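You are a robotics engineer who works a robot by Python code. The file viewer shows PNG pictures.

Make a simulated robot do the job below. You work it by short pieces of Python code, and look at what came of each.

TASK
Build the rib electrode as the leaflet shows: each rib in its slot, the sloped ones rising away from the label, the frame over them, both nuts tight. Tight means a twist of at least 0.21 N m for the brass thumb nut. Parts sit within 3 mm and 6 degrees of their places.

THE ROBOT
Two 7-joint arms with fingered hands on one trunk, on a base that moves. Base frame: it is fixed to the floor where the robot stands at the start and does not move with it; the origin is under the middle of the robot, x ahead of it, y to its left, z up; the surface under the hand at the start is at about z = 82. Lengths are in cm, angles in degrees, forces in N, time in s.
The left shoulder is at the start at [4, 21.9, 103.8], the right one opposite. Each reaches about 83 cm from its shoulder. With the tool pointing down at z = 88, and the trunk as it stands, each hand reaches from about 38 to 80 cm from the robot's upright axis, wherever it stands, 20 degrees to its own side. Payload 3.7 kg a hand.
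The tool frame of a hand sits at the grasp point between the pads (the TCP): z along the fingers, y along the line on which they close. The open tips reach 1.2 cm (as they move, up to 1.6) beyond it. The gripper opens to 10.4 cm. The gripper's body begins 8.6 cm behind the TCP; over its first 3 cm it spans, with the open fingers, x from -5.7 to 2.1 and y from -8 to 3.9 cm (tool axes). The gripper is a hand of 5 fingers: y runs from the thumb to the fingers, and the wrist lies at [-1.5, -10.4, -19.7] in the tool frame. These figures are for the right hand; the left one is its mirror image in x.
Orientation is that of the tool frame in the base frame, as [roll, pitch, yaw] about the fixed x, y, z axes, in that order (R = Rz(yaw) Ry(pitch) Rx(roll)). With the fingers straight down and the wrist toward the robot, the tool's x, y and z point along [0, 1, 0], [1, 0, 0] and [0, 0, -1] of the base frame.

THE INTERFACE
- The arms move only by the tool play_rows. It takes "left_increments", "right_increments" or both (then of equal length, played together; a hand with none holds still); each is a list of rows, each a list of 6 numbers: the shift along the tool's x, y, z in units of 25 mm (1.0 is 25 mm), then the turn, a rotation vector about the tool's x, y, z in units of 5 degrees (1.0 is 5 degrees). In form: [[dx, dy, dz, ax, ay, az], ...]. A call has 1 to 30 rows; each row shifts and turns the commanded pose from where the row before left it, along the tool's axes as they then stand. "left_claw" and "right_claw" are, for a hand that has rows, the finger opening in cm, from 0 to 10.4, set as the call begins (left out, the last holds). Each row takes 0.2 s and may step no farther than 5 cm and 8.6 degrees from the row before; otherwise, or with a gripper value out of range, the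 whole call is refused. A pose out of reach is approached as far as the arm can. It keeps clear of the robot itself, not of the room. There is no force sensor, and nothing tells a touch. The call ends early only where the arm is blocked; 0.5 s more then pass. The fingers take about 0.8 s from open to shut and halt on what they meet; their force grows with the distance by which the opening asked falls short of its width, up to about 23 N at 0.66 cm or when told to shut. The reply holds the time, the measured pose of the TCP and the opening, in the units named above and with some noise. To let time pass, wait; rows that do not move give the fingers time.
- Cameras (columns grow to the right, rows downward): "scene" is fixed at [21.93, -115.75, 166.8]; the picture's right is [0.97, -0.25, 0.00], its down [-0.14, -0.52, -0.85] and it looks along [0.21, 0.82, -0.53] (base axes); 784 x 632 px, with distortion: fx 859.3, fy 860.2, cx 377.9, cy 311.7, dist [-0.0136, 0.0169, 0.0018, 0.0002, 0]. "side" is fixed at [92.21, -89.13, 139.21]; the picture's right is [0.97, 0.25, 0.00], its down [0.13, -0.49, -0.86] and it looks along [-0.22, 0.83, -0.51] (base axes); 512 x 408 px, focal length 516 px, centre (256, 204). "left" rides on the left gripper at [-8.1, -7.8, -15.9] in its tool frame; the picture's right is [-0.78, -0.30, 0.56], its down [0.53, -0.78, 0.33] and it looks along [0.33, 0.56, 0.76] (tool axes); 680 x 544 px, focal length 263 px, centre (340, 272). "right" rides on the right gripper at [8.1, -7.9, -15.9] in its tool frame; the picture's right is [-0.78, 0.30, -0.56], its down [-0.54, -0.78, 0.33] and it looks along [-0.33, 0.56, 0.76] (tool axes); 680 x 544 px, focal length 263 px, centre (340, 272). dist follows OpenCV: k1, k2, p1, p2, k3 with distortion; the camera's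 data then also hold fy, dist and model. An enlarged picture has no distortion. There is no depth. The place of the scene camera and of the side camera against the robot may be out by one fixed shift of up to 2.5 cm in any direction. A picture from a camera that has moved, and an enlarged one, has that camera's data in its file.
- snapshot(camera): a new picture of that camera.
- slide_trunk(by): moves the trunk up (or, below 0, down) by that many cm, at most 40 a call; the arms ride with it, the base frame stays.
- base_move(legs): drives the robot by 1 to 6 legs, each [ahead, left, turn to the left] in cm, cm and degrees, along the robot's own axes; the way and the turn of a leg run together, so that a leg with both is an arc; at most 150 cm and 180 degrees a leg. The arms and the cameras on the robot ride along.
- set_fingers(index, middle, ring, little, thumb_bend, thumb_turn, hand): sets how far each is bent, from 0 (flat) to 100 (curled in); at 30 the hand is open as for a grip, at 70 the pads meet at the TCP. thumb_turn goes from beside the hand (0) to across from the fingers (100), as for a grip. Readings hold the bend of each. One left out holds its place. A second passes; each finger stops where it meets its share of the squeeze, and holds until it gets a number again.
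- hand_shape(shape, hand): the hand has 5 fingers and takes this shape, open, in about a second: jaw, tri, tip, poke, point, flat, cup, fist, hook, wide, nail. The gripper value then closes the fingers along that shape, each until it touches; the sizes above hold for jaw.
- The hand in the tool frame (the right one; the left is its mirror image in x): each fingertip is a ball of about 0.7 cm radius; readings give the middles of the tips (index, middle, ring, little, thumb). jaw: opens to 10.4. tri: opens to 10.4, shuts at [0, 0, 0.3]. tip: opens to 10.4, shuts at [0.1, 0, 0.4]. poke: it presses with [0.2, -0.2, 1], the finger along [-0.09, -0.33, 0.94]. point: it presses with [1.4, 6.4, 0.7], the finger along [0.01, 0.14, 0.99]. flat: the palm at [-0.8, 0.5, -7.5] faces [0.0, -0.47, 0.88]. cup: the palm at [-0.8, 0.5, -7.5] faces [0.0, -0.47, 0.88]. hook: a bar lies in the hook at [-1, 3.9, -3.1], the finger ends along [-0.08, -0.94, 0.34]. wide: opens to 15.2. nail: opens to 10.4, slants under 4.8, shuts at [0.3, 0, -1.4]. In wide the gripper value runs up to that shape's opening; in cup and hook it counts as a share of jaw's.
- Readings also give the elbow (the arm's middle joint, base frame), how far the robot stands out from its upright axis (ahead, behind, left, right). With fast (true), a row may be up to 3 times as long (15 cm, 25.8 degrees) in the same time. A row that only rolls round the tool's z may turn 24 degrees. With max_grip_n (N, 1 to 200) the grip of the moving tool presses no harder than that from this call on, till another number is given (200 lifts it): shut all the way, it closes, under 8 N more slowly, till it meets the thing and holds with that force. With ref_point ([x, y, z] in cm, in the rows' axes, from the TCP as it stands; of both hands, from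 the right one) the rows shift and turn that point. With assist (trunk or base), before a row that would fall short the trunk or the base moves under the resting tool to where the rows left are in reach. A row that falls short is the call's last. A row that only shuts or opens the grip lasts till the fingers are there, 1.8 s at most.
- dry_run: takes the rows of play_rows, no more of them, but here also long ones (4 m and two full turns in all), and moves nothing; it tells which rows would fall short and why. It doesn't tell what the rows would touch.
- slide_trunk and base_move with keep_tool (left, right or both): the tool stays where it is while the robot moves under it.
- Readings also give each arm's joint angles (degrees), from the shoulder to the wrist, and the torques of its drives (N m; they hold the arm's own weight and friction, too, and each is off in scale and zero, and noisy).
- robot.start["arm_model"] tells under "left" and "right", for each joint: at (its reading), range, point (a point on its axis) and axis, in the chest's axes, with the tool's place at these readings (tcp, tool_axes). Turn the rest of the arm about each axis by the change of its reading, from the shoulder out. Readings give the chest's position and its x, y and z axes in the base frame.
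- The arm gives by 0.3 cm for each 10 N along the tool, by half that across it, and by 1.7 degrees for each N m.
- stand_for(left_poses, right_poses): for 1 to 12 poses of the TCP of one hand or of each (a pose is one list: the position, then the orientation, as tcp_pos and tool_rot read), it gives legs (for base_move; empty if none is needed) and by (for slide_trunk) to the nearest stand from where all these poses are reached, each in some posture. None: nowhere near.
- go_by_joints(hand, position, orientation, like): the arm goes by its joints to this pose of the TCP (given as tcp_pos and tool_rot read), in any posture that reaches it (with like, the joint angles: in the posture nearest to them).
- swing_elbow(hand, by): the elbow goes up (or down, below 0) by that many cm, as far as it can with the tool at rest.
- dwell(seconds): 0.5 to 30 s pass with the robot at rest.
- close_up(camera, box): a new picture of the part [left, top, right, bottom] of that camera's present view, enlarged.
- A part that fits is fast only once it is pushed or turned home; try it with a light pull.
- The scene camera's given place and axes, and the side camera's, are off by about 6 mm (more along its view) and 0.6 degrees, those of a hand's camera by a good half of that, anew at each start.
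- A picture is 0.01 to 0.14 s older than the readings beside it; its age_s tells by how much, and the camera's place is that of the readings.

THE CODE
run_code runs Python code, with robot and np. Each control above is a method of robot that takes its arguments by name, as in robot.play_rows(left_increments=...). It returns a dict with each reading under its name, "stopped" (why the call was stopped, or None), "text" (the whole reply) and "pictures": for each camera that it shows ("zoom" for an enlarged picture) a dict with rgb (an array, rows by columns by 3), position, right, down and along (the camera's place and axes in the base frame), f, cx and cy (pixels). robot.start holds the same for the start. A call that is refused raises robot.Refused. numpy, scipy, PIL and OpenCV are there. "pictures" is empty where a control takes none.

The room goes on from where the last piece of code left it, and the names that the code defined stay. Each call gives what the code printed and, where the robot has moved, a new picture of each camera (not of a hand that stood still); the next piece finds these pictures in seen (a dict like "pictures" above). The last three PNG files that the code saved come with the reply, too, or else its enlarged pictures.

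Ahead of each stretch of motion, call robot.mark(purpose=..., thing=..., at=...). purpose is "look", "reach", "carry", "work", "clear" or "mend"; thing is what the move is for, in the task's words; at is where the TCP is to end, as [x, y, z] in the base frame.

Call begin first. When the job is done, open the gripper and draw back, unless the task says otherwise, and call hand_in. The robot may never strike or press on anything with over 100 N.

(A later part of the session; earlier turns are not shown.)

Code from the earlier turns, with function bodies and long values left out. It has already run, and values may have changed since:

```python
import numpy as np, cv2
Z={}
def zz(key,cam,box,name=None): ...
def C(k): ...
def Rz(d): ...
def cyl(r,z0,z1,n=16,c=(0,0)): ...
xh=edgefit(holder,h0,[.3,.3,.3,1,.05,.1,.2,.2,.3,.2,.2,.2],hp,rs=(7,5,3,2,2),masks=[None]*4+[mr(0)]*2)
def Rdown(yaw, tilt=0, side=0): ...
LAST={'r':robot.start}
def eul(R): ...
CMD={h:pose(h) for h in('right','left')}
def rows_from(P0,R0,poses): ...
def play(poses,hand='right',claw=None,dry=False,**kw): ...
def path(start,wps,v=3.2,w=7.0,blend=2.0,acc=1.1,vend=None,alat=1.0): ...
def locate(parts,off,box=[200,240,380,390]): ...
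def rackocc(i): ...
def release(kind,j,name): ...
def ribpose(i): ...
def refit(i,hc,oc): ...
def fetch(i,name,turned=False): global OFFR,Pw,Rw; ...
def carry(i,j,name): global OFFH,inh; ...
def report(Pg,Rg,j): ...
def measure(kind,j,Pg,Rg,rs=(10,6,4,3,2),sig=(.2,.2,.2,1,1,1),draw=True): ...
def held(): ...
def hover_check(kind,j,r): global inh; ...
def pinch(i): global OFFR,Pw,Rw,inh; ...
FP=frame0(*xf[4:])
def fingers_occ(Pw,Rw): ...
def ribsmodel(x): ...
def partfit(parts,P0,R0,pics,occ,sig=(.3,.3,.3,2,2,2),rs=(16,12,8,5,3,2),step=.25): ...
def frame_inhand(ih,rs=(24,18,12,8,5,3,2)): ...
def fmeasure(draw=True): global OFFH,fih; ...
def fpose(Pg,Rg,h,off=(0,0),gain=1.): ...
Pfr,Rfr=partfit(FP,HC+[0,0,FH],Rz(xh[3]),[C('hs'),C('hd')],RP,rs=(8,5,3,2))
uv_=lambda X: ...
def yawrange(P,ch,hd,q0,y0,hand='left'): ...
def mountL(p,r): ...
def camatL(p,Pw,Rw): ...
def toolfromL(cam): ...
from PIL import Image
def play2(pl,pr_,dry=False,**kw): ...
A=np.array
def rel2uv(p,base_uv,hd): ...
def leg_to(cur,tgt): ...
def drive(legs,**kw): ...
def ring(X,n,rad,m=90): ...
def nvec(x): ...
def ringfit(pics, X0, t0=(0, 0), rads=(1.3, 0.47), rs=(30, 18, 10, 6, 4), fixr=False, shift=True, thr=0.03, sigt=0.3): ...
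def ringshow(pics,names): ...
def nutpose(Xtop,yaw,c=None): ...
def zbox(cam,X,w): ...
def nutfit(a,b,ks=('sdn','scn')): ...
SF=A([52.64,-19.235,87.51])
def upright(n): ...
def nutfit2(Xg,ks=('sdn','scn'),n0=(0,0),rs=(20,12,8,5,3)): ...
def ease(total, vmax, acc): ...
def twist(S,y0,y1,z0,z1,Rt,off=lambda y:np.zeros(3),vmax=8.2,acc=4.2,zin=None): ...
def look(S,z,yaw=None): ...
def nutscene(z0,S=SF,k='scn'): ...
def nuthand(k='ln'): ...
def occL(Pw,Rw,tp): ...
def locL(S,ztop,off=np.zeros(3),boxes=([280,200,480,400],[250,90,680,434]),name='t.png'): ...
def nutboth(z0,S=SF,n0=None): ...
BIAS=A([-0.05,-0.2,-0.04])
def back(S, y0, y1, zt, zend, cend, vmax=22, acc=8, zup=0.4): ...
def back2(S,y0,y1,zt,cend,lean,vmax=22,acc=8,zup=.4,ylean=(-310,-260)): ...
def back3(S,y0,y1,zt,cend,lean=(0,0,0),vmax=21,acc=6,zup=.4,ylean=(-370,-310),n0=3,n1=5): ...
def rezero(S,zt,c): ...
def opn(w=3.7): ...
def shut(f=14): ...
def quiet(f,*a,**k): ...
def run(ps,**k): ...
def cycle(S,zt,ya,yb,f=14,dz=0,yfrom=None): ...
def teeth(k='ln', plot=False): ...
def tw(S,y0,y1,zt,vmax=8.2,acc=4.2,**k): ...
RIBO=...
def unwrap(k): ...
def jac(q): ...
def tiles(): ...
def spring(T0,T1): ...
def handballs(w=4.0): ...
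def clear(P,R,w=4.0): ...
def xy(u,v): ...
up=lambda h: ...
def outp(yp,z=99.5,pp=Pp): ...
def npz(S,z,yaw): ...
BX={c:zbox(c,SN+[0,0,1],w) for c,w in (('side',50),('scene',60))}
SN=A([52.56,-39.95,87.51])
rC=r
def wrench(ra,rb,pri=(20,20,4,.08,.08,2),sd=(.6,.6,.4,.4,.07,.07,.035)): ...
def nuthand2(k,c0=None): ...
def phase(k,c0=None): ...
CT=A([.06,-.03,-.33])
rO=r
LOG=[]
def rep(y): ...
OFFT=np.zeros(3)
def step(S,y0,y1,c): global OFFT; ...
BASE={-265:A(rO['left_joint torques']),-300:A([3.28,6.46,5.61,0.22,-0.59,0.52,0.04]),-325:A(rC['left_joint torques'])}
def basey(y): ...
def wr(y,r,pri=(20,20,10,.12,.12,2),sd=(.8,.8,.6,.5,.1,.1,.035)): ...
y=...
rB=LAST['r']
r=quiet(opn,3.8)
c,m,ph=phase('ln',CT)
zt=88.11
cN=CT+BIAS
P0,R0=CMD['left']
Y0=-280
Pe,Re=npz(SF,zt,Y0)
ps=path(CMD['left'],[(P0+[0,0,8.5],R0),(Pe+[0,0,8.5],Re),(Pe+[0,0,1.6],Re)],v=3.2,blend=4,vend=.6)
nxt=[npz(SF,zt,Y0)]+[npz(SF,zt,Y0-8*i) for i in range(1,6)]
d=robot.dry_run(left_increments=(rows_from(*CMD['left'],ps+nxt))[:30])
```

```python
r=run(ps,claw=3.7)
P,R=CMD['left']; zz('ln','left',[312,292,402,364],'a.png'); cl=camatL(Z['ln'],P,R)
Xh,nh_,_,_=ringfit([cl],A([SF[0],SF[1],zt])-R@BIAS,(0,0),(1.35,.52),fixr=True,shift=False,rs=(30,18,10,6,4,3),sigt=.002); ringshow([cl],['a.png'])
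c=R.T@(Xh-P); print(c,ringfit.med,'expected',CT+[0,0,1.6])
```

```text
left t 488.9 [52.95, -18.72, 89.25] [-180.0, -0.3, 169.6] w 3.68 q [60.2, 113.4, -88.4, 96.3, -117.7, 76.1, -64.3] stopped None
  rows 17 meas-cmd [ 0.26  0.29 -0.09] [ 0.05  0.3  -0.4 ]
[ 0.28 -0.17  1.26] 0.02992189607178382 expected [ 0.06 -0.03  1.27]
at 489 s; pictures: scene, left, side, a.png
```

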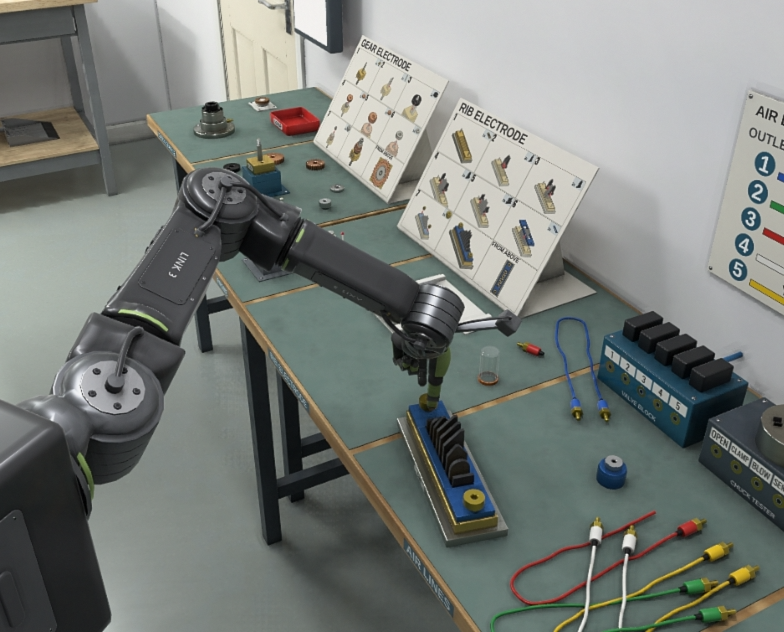

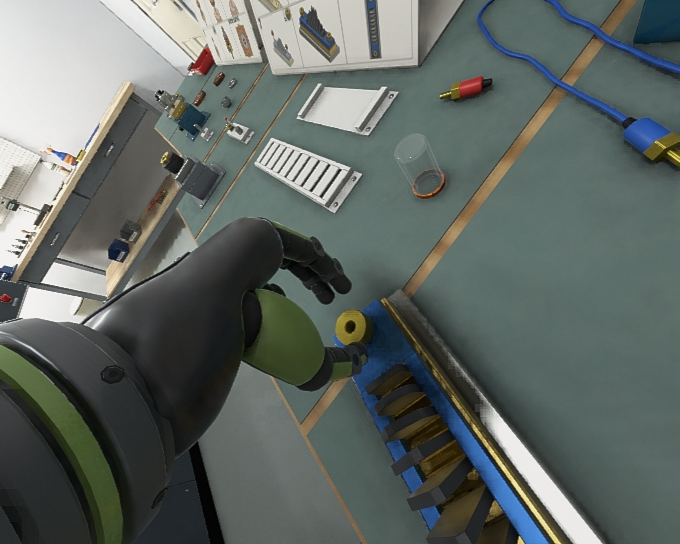

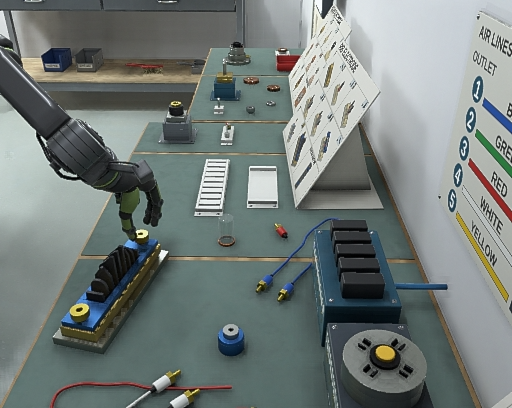

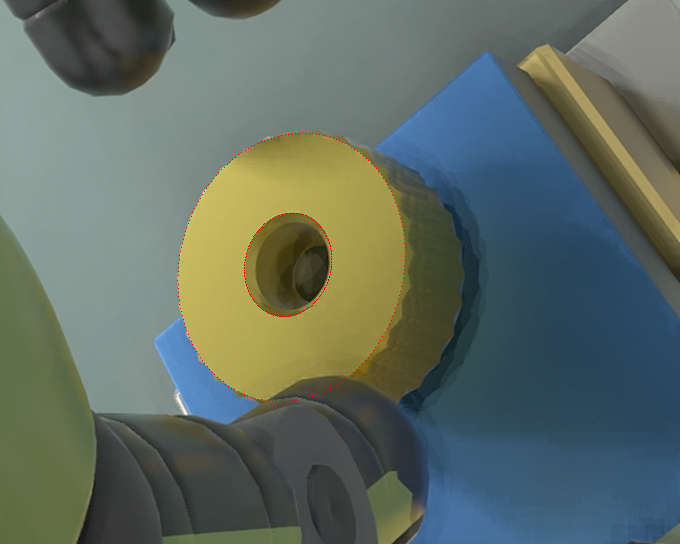

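```python
rezero(SF,zt,c+BIAS)
r=quiet(run,[npz(SF,zt+h,Y0) for h in (1.2,.6,.2,0)]); rO=r; print('open',r['left_joint torques'],r['left_tool_rot'])
robot.mark(purpose='work',thing='first brass thumb nut',at=[52.7,-19.1,87.8])
r=quiet(shut,200); LOG=[]; c=rep(Y0); OFFT=np.zeros(3)
BASE={-280:A(rO['left_joint torques']),-400:A(rO['left_joint torques'])}
def step(S,y0,y1,c,g=.6):
    global OFFT
    OFFT=OFFT+np.clip(A([g*(c[0]-CT[0]),0,0]),-.15,.15)
    quiet(play,[(A([S[0],S[1],zt])-Rdown(y0+(y1-y0)*s)@(cN-OFFT),Rdown(y0+(y1-y0)*s)) for s in (.5,1)],hand='left'); return rep(y1)
y=Y0
for i in range(3):
    c=step(SF,y,y-8,c); y-=8; wr(y,LAST['r'])
    if abs(c[0]-CT[0])>.3: break
print(OFFT)
Image.fromarray(np.hstack([(255*(l[4]['rgb']/255)**.7).astype(np.uint8)[:,:440] for l in LOG[-4:]])).save('a.png')
```

```text
re-zero [ 0.24  0.1  -0.01]
open [-0.23, 8.15, 5.51, -0.96, -0.71, 0.38, 0.06] [-180.0, -0.3, 169.6]
-280 yaw 169.7 nut [ 0.05  0.06 -0.36] 0.09 ph [-2.9, 0.76, -2.9, 0.78] tq [0.23, 8.52, 5.86, -0.84, -0.5, 0.43, -0.02] tips [-0.84  1.51] [0.87 1.51] [ 0.04 -1.99  0.34]
-288 yaw 161.6 nut [-0.01  0.05 -0.35] 0.23 ph [2.1, 0.77, 1.9, 0.79] tq [-0.41, 7.72, 5.87, -0.59, -0.52, 0.08, -0.1] tips [-0.81  1.58] [0.8  1.46] [-0.17 -2.02  0.24]
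-288 F tool [-0.2 -1.3  0.3] M [-0.04 -0.02 -0.18] sd 0.08 res [ 0.37 -0.37 -0.23  0.34 -0.04  0.02  0.  ]
-296 yaw 153.9 nut [-0.03  0.05 -0.37] 0.09 ph [-5.4, 0.76, -5.8, 0.77] tq [-0.8, 7.1, 5.93, -0.61, -0.85, -0.22, -0.1] tips [-0.81  1.58] [0.98 1.27] [-0.41 -1.99  0.32]
-296 F tool [-2.   0.6  2. ] M [-0.   -0.01 -0.28] sd 0.08 res [ 0.87 -0.18 -0.18  0.01 -0.01  0.02 -0.  ]
-304 yaw 146.4 nut [-0.    0.05 -0.4 ] 0.15 ph [0.4, 0.74, 0.2, 0.78] tq [-0.61, 7.3, 6.58, -0.76, -1.04, -0.61, -0.04] tips [-0.81  1.58] [0.98 1.27] [-0.41 -1.99  0.32]
-304 F tool [-3.7  1.8  1.9] M [-0.02 -0.04 -0.32] sd 0.08 res [ 1.19 -0.82 -0.04  0.04 -0.02  0.05 -0.  ]
[-0.1  0.   0. ]
at 494 s; pictures: scene, left, side, t.png, a.png
```

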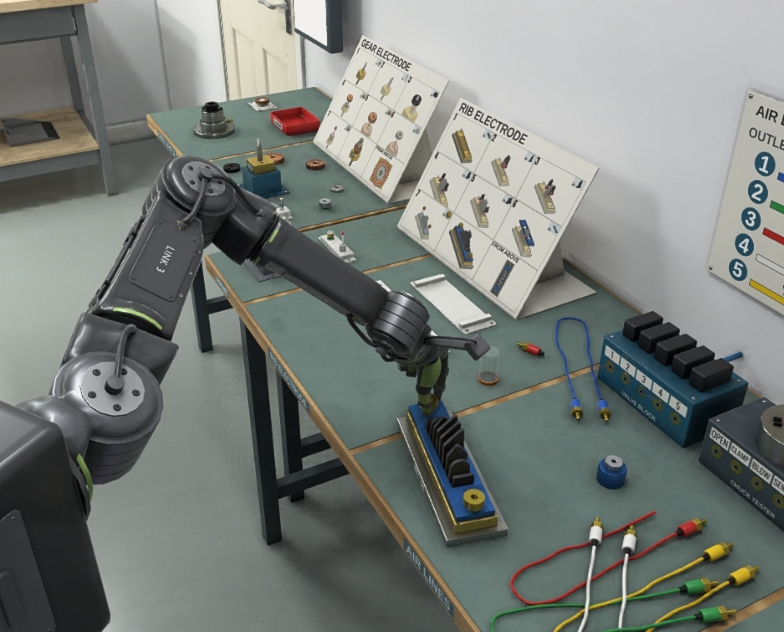

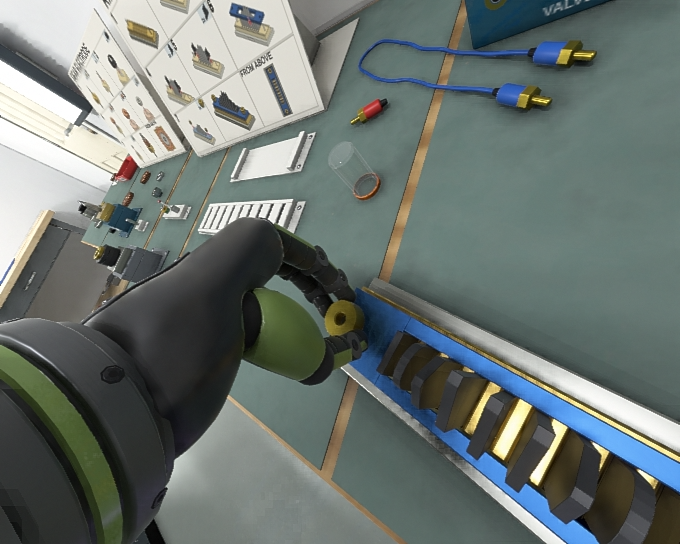

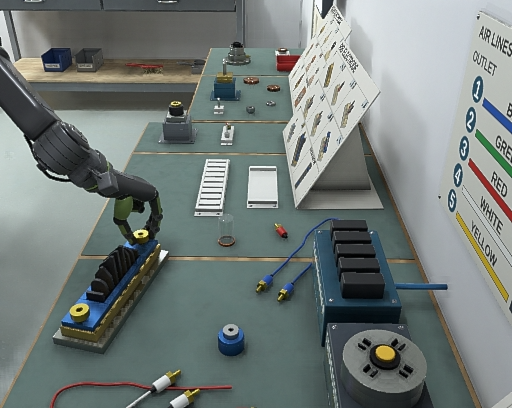

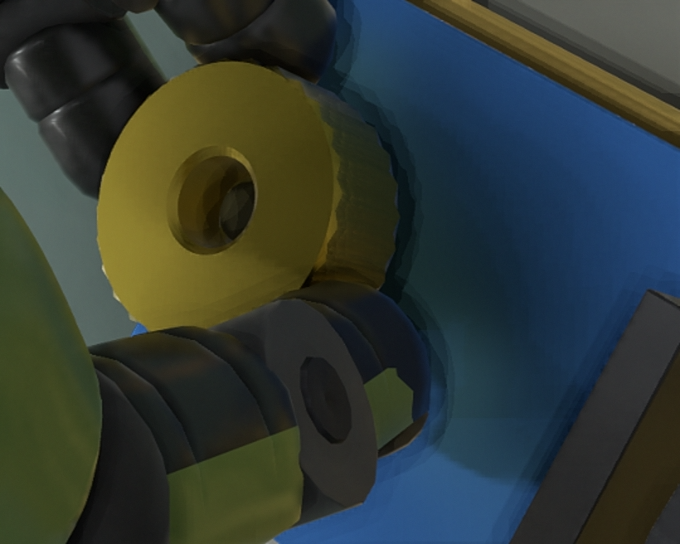

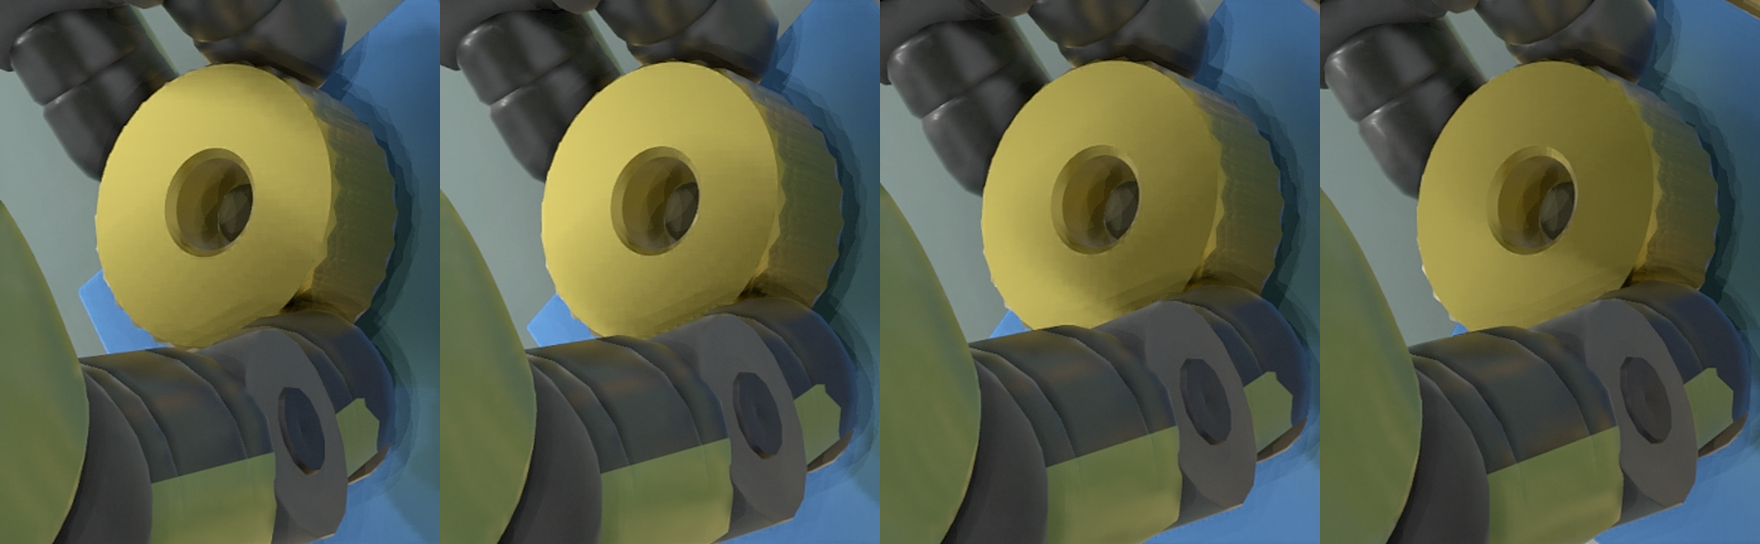

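```python
robot.mark(purpose='clear',thing='first brass thumb nut',at=[43,-12,102])
rB=LAST['r']; r=quiet(opn,3.8); w=wrench(rB,r)
zz('ln','left',[312,292,402,364],'t.png'); print(phase('ln',CT),r['left_tool_rot'])
P0,R0=CMD['left']
ps=path(CMD['left'],[(P0+[0,0,8],R0),(A([44,-11,102.]),Rdown(-295))],v=3.2,blend=4)
r=run(ps)
zz('fs','scene',[385,380,525,550],'a.png'); zz('fd','side',[45,215,180,360],'b.png')
```

```text
dt [ 0.86 -1.22  0.82  0.43 -0.46 -0.74 -0.1 ] 
F,M [ 2.83  2.18 -1.01  0.02  0.   -0.29] sd [0.47 0.9  1.35 0.08 0.08 0.06] res [-0.16  0.04  0.22 -0.41  0.03 -0.01 -0.01]
(array([ 0.12,  0.01, -0.39]), np.float64(0.1), [-0.4, 0.73, -0.9, 0.79]) [-179.9, -0.2, 145.8]
left t 498.7 [44.07, -10.79, 102.12] [-179.9, -0.3, 154.8] w 3.85 q [59.6, 143.1, -80.7, 105.5, -106.9, 65.0, -98.5] stopped None
  rows 10 meas-cmd [0.07 0.21 0.12] [ 0.04  0.31 -0.2 ]
at 499 s; pictures: scene, left, side, t.png, a.png, b.png
```

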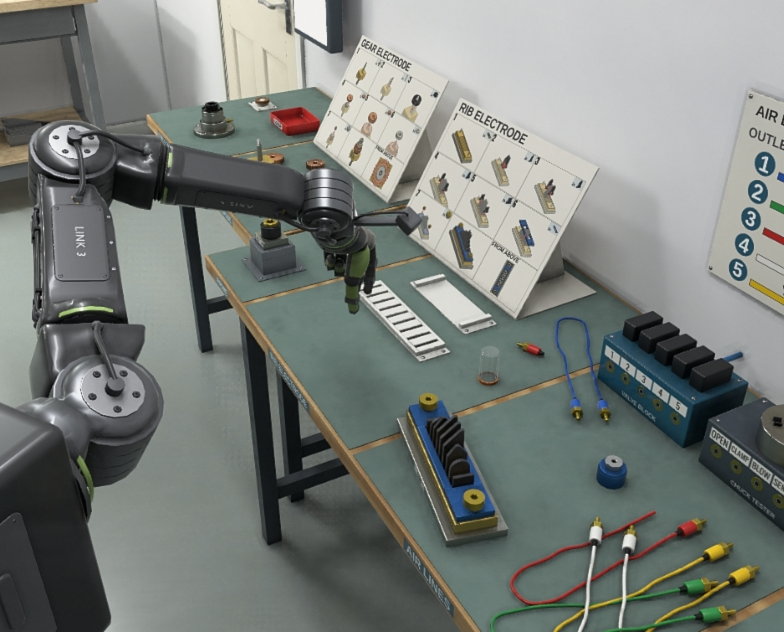

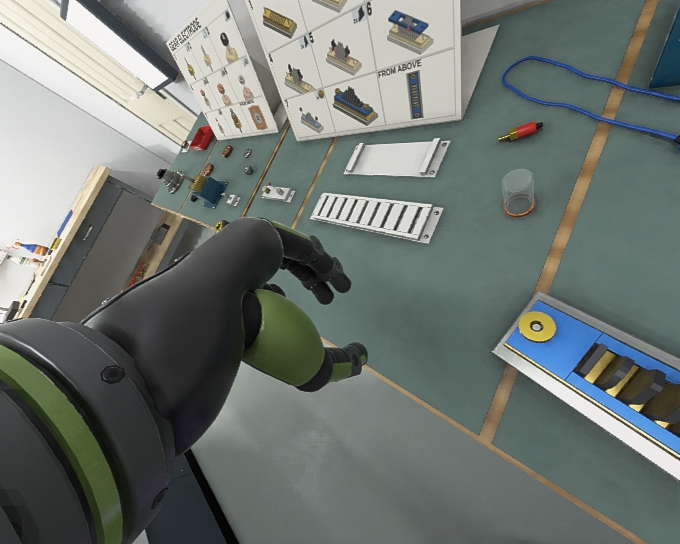

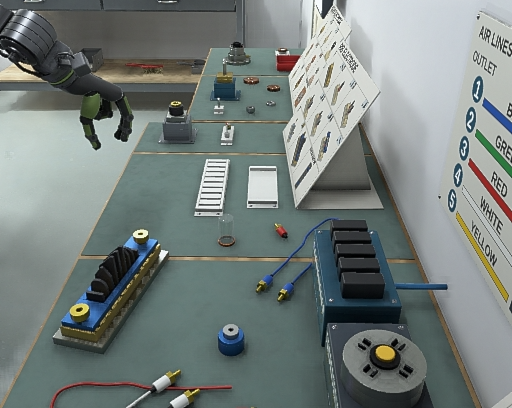

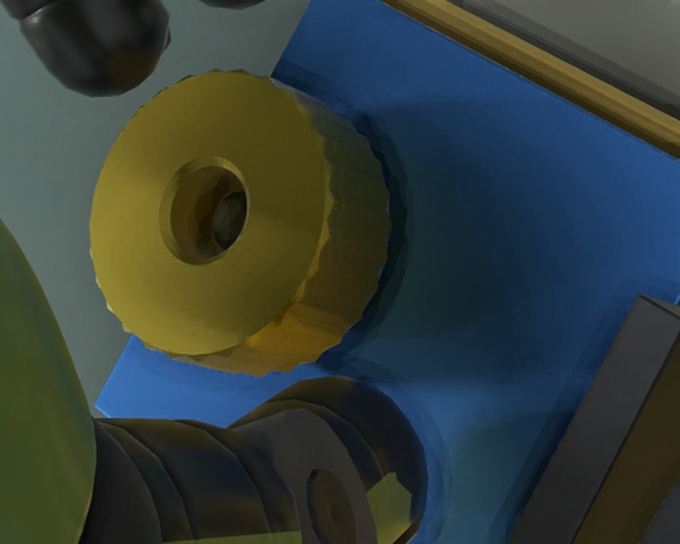

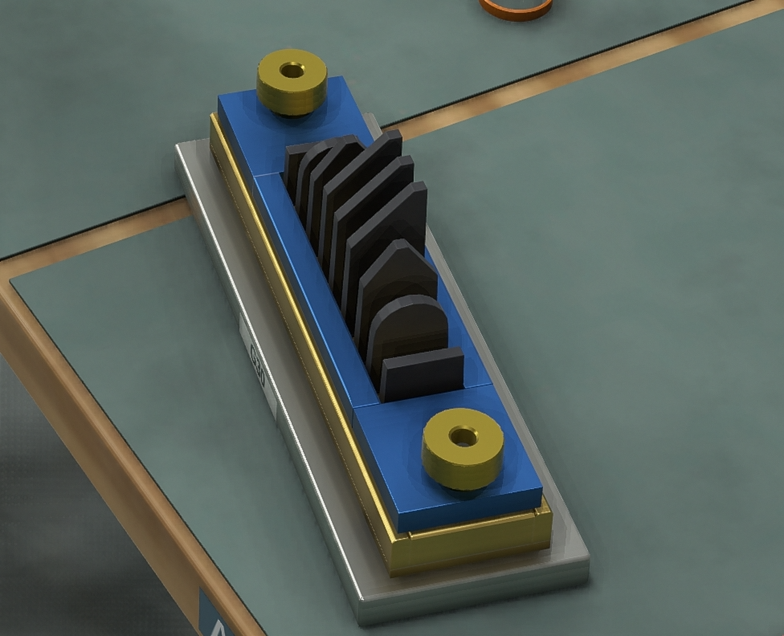

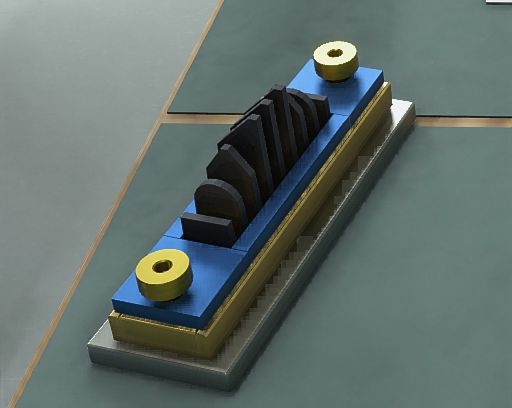

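```python
oc=[cyl(1.5,86.4,88.2,12,SF[:2]),cyl(1.5,86.4,88.2,12,SN[:2])]+RIBO
Pf2,Rf2=partfit(FP,Pfr,Rfr,[C('fs'),C('fd')],oc,sig=(.1,.1,.1,.5,.5,.5),rs=(5,3,2)); print('frame',Pf2,eul(Rf2),'holder',xh[:4])
for S in (SF,SN):
    zz('sdn','side',zbox('side',S+[0,0,1],50),'t.png'); zz('scn','scene',zbox('scene',S+[0,0,1],60),'t.png'); nutfit2(S+[0,0,.6],rs=(10,6,4,3))
zz('lf','scene',[395,90,605,325],'a.png')
s0=robot.start['pictures']['scene']['rgb']; s1=robot.snapshot(camera='scene')['pictures']['scene']['rgb']
Image.fromarray(np.hstack([s0,s1])).save('b.png')
d0=robot.start['pictures']['side']['rgb']; d1=robot.snapshot(camera='side')['pictures']['side']['rgb']
Image.fromarray(np.hstack([d0,d1])).save('c.png')
```

```text
edgefit n [278, 302] med 0.4
frame [ 52.51 -29.56  86.31] [ 0.11 -0.02 -0.18] holder [ 52.6  -29.59  85.27  -0.29]
nut [ 52.63 -19.24  88.1 ] tilt [0.2 0.1] sh [-0.79 -1.11  0.52  0.54] med 0.02
nut [ 52.56 -39.95  88.12] tilt [0.2 0.1] sh [-0.   -0.84  0.21  0.53] med 0.01
at 499 s; pictures: a.png, b.png, c.png
```

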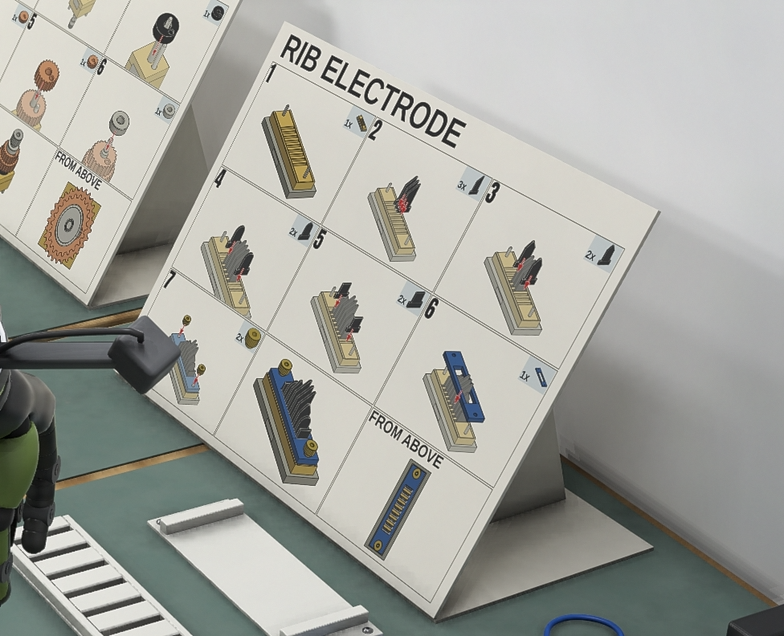

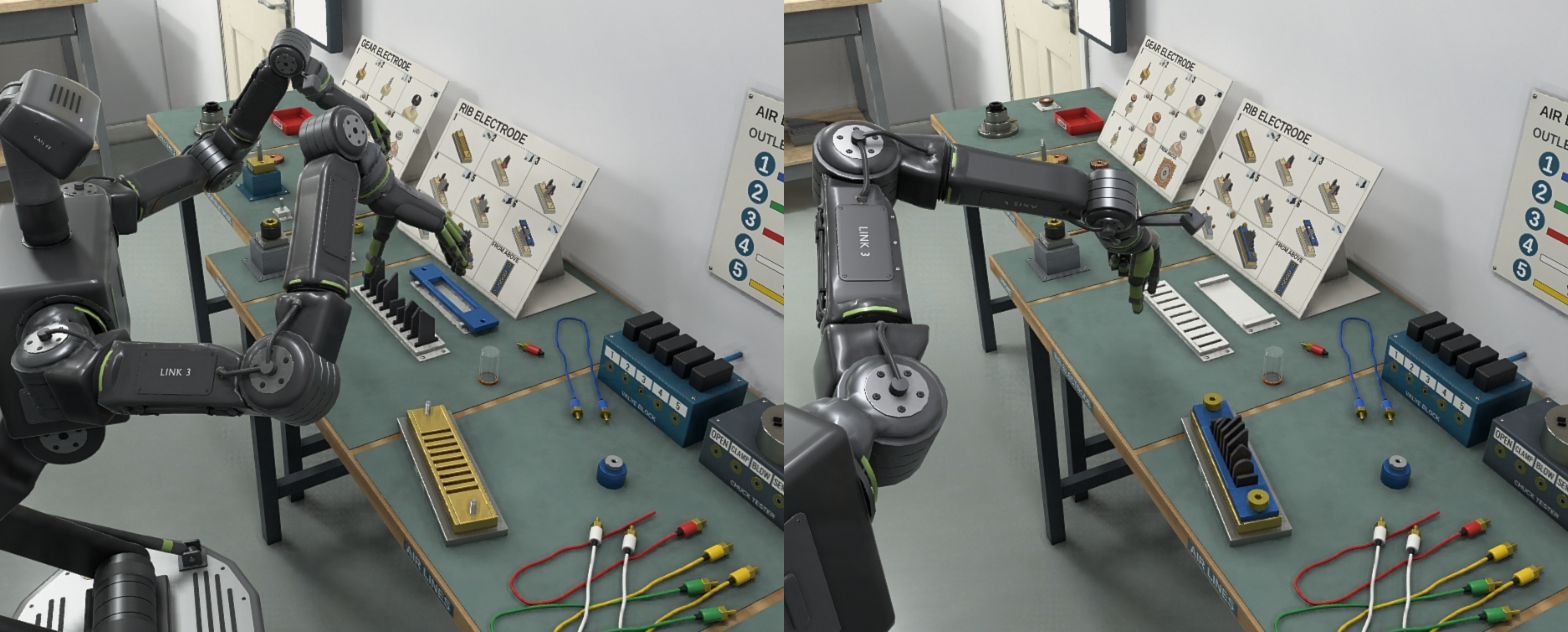

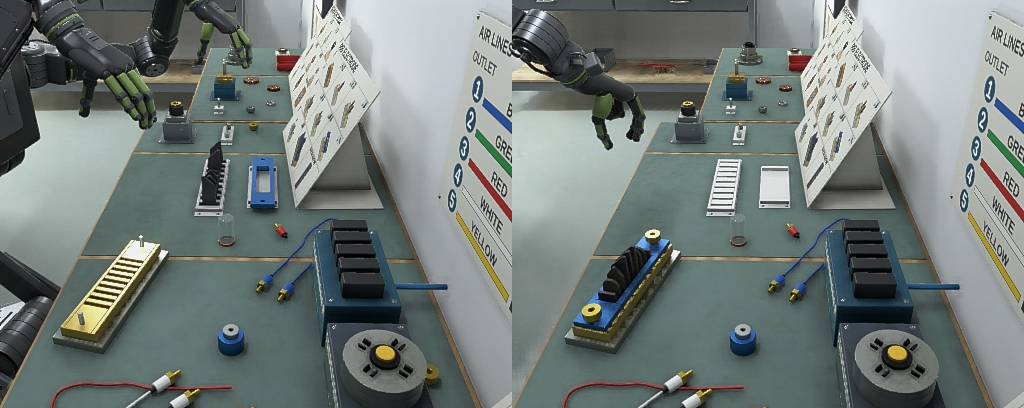

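Request:
hand_in()

```text
Handed in.
```

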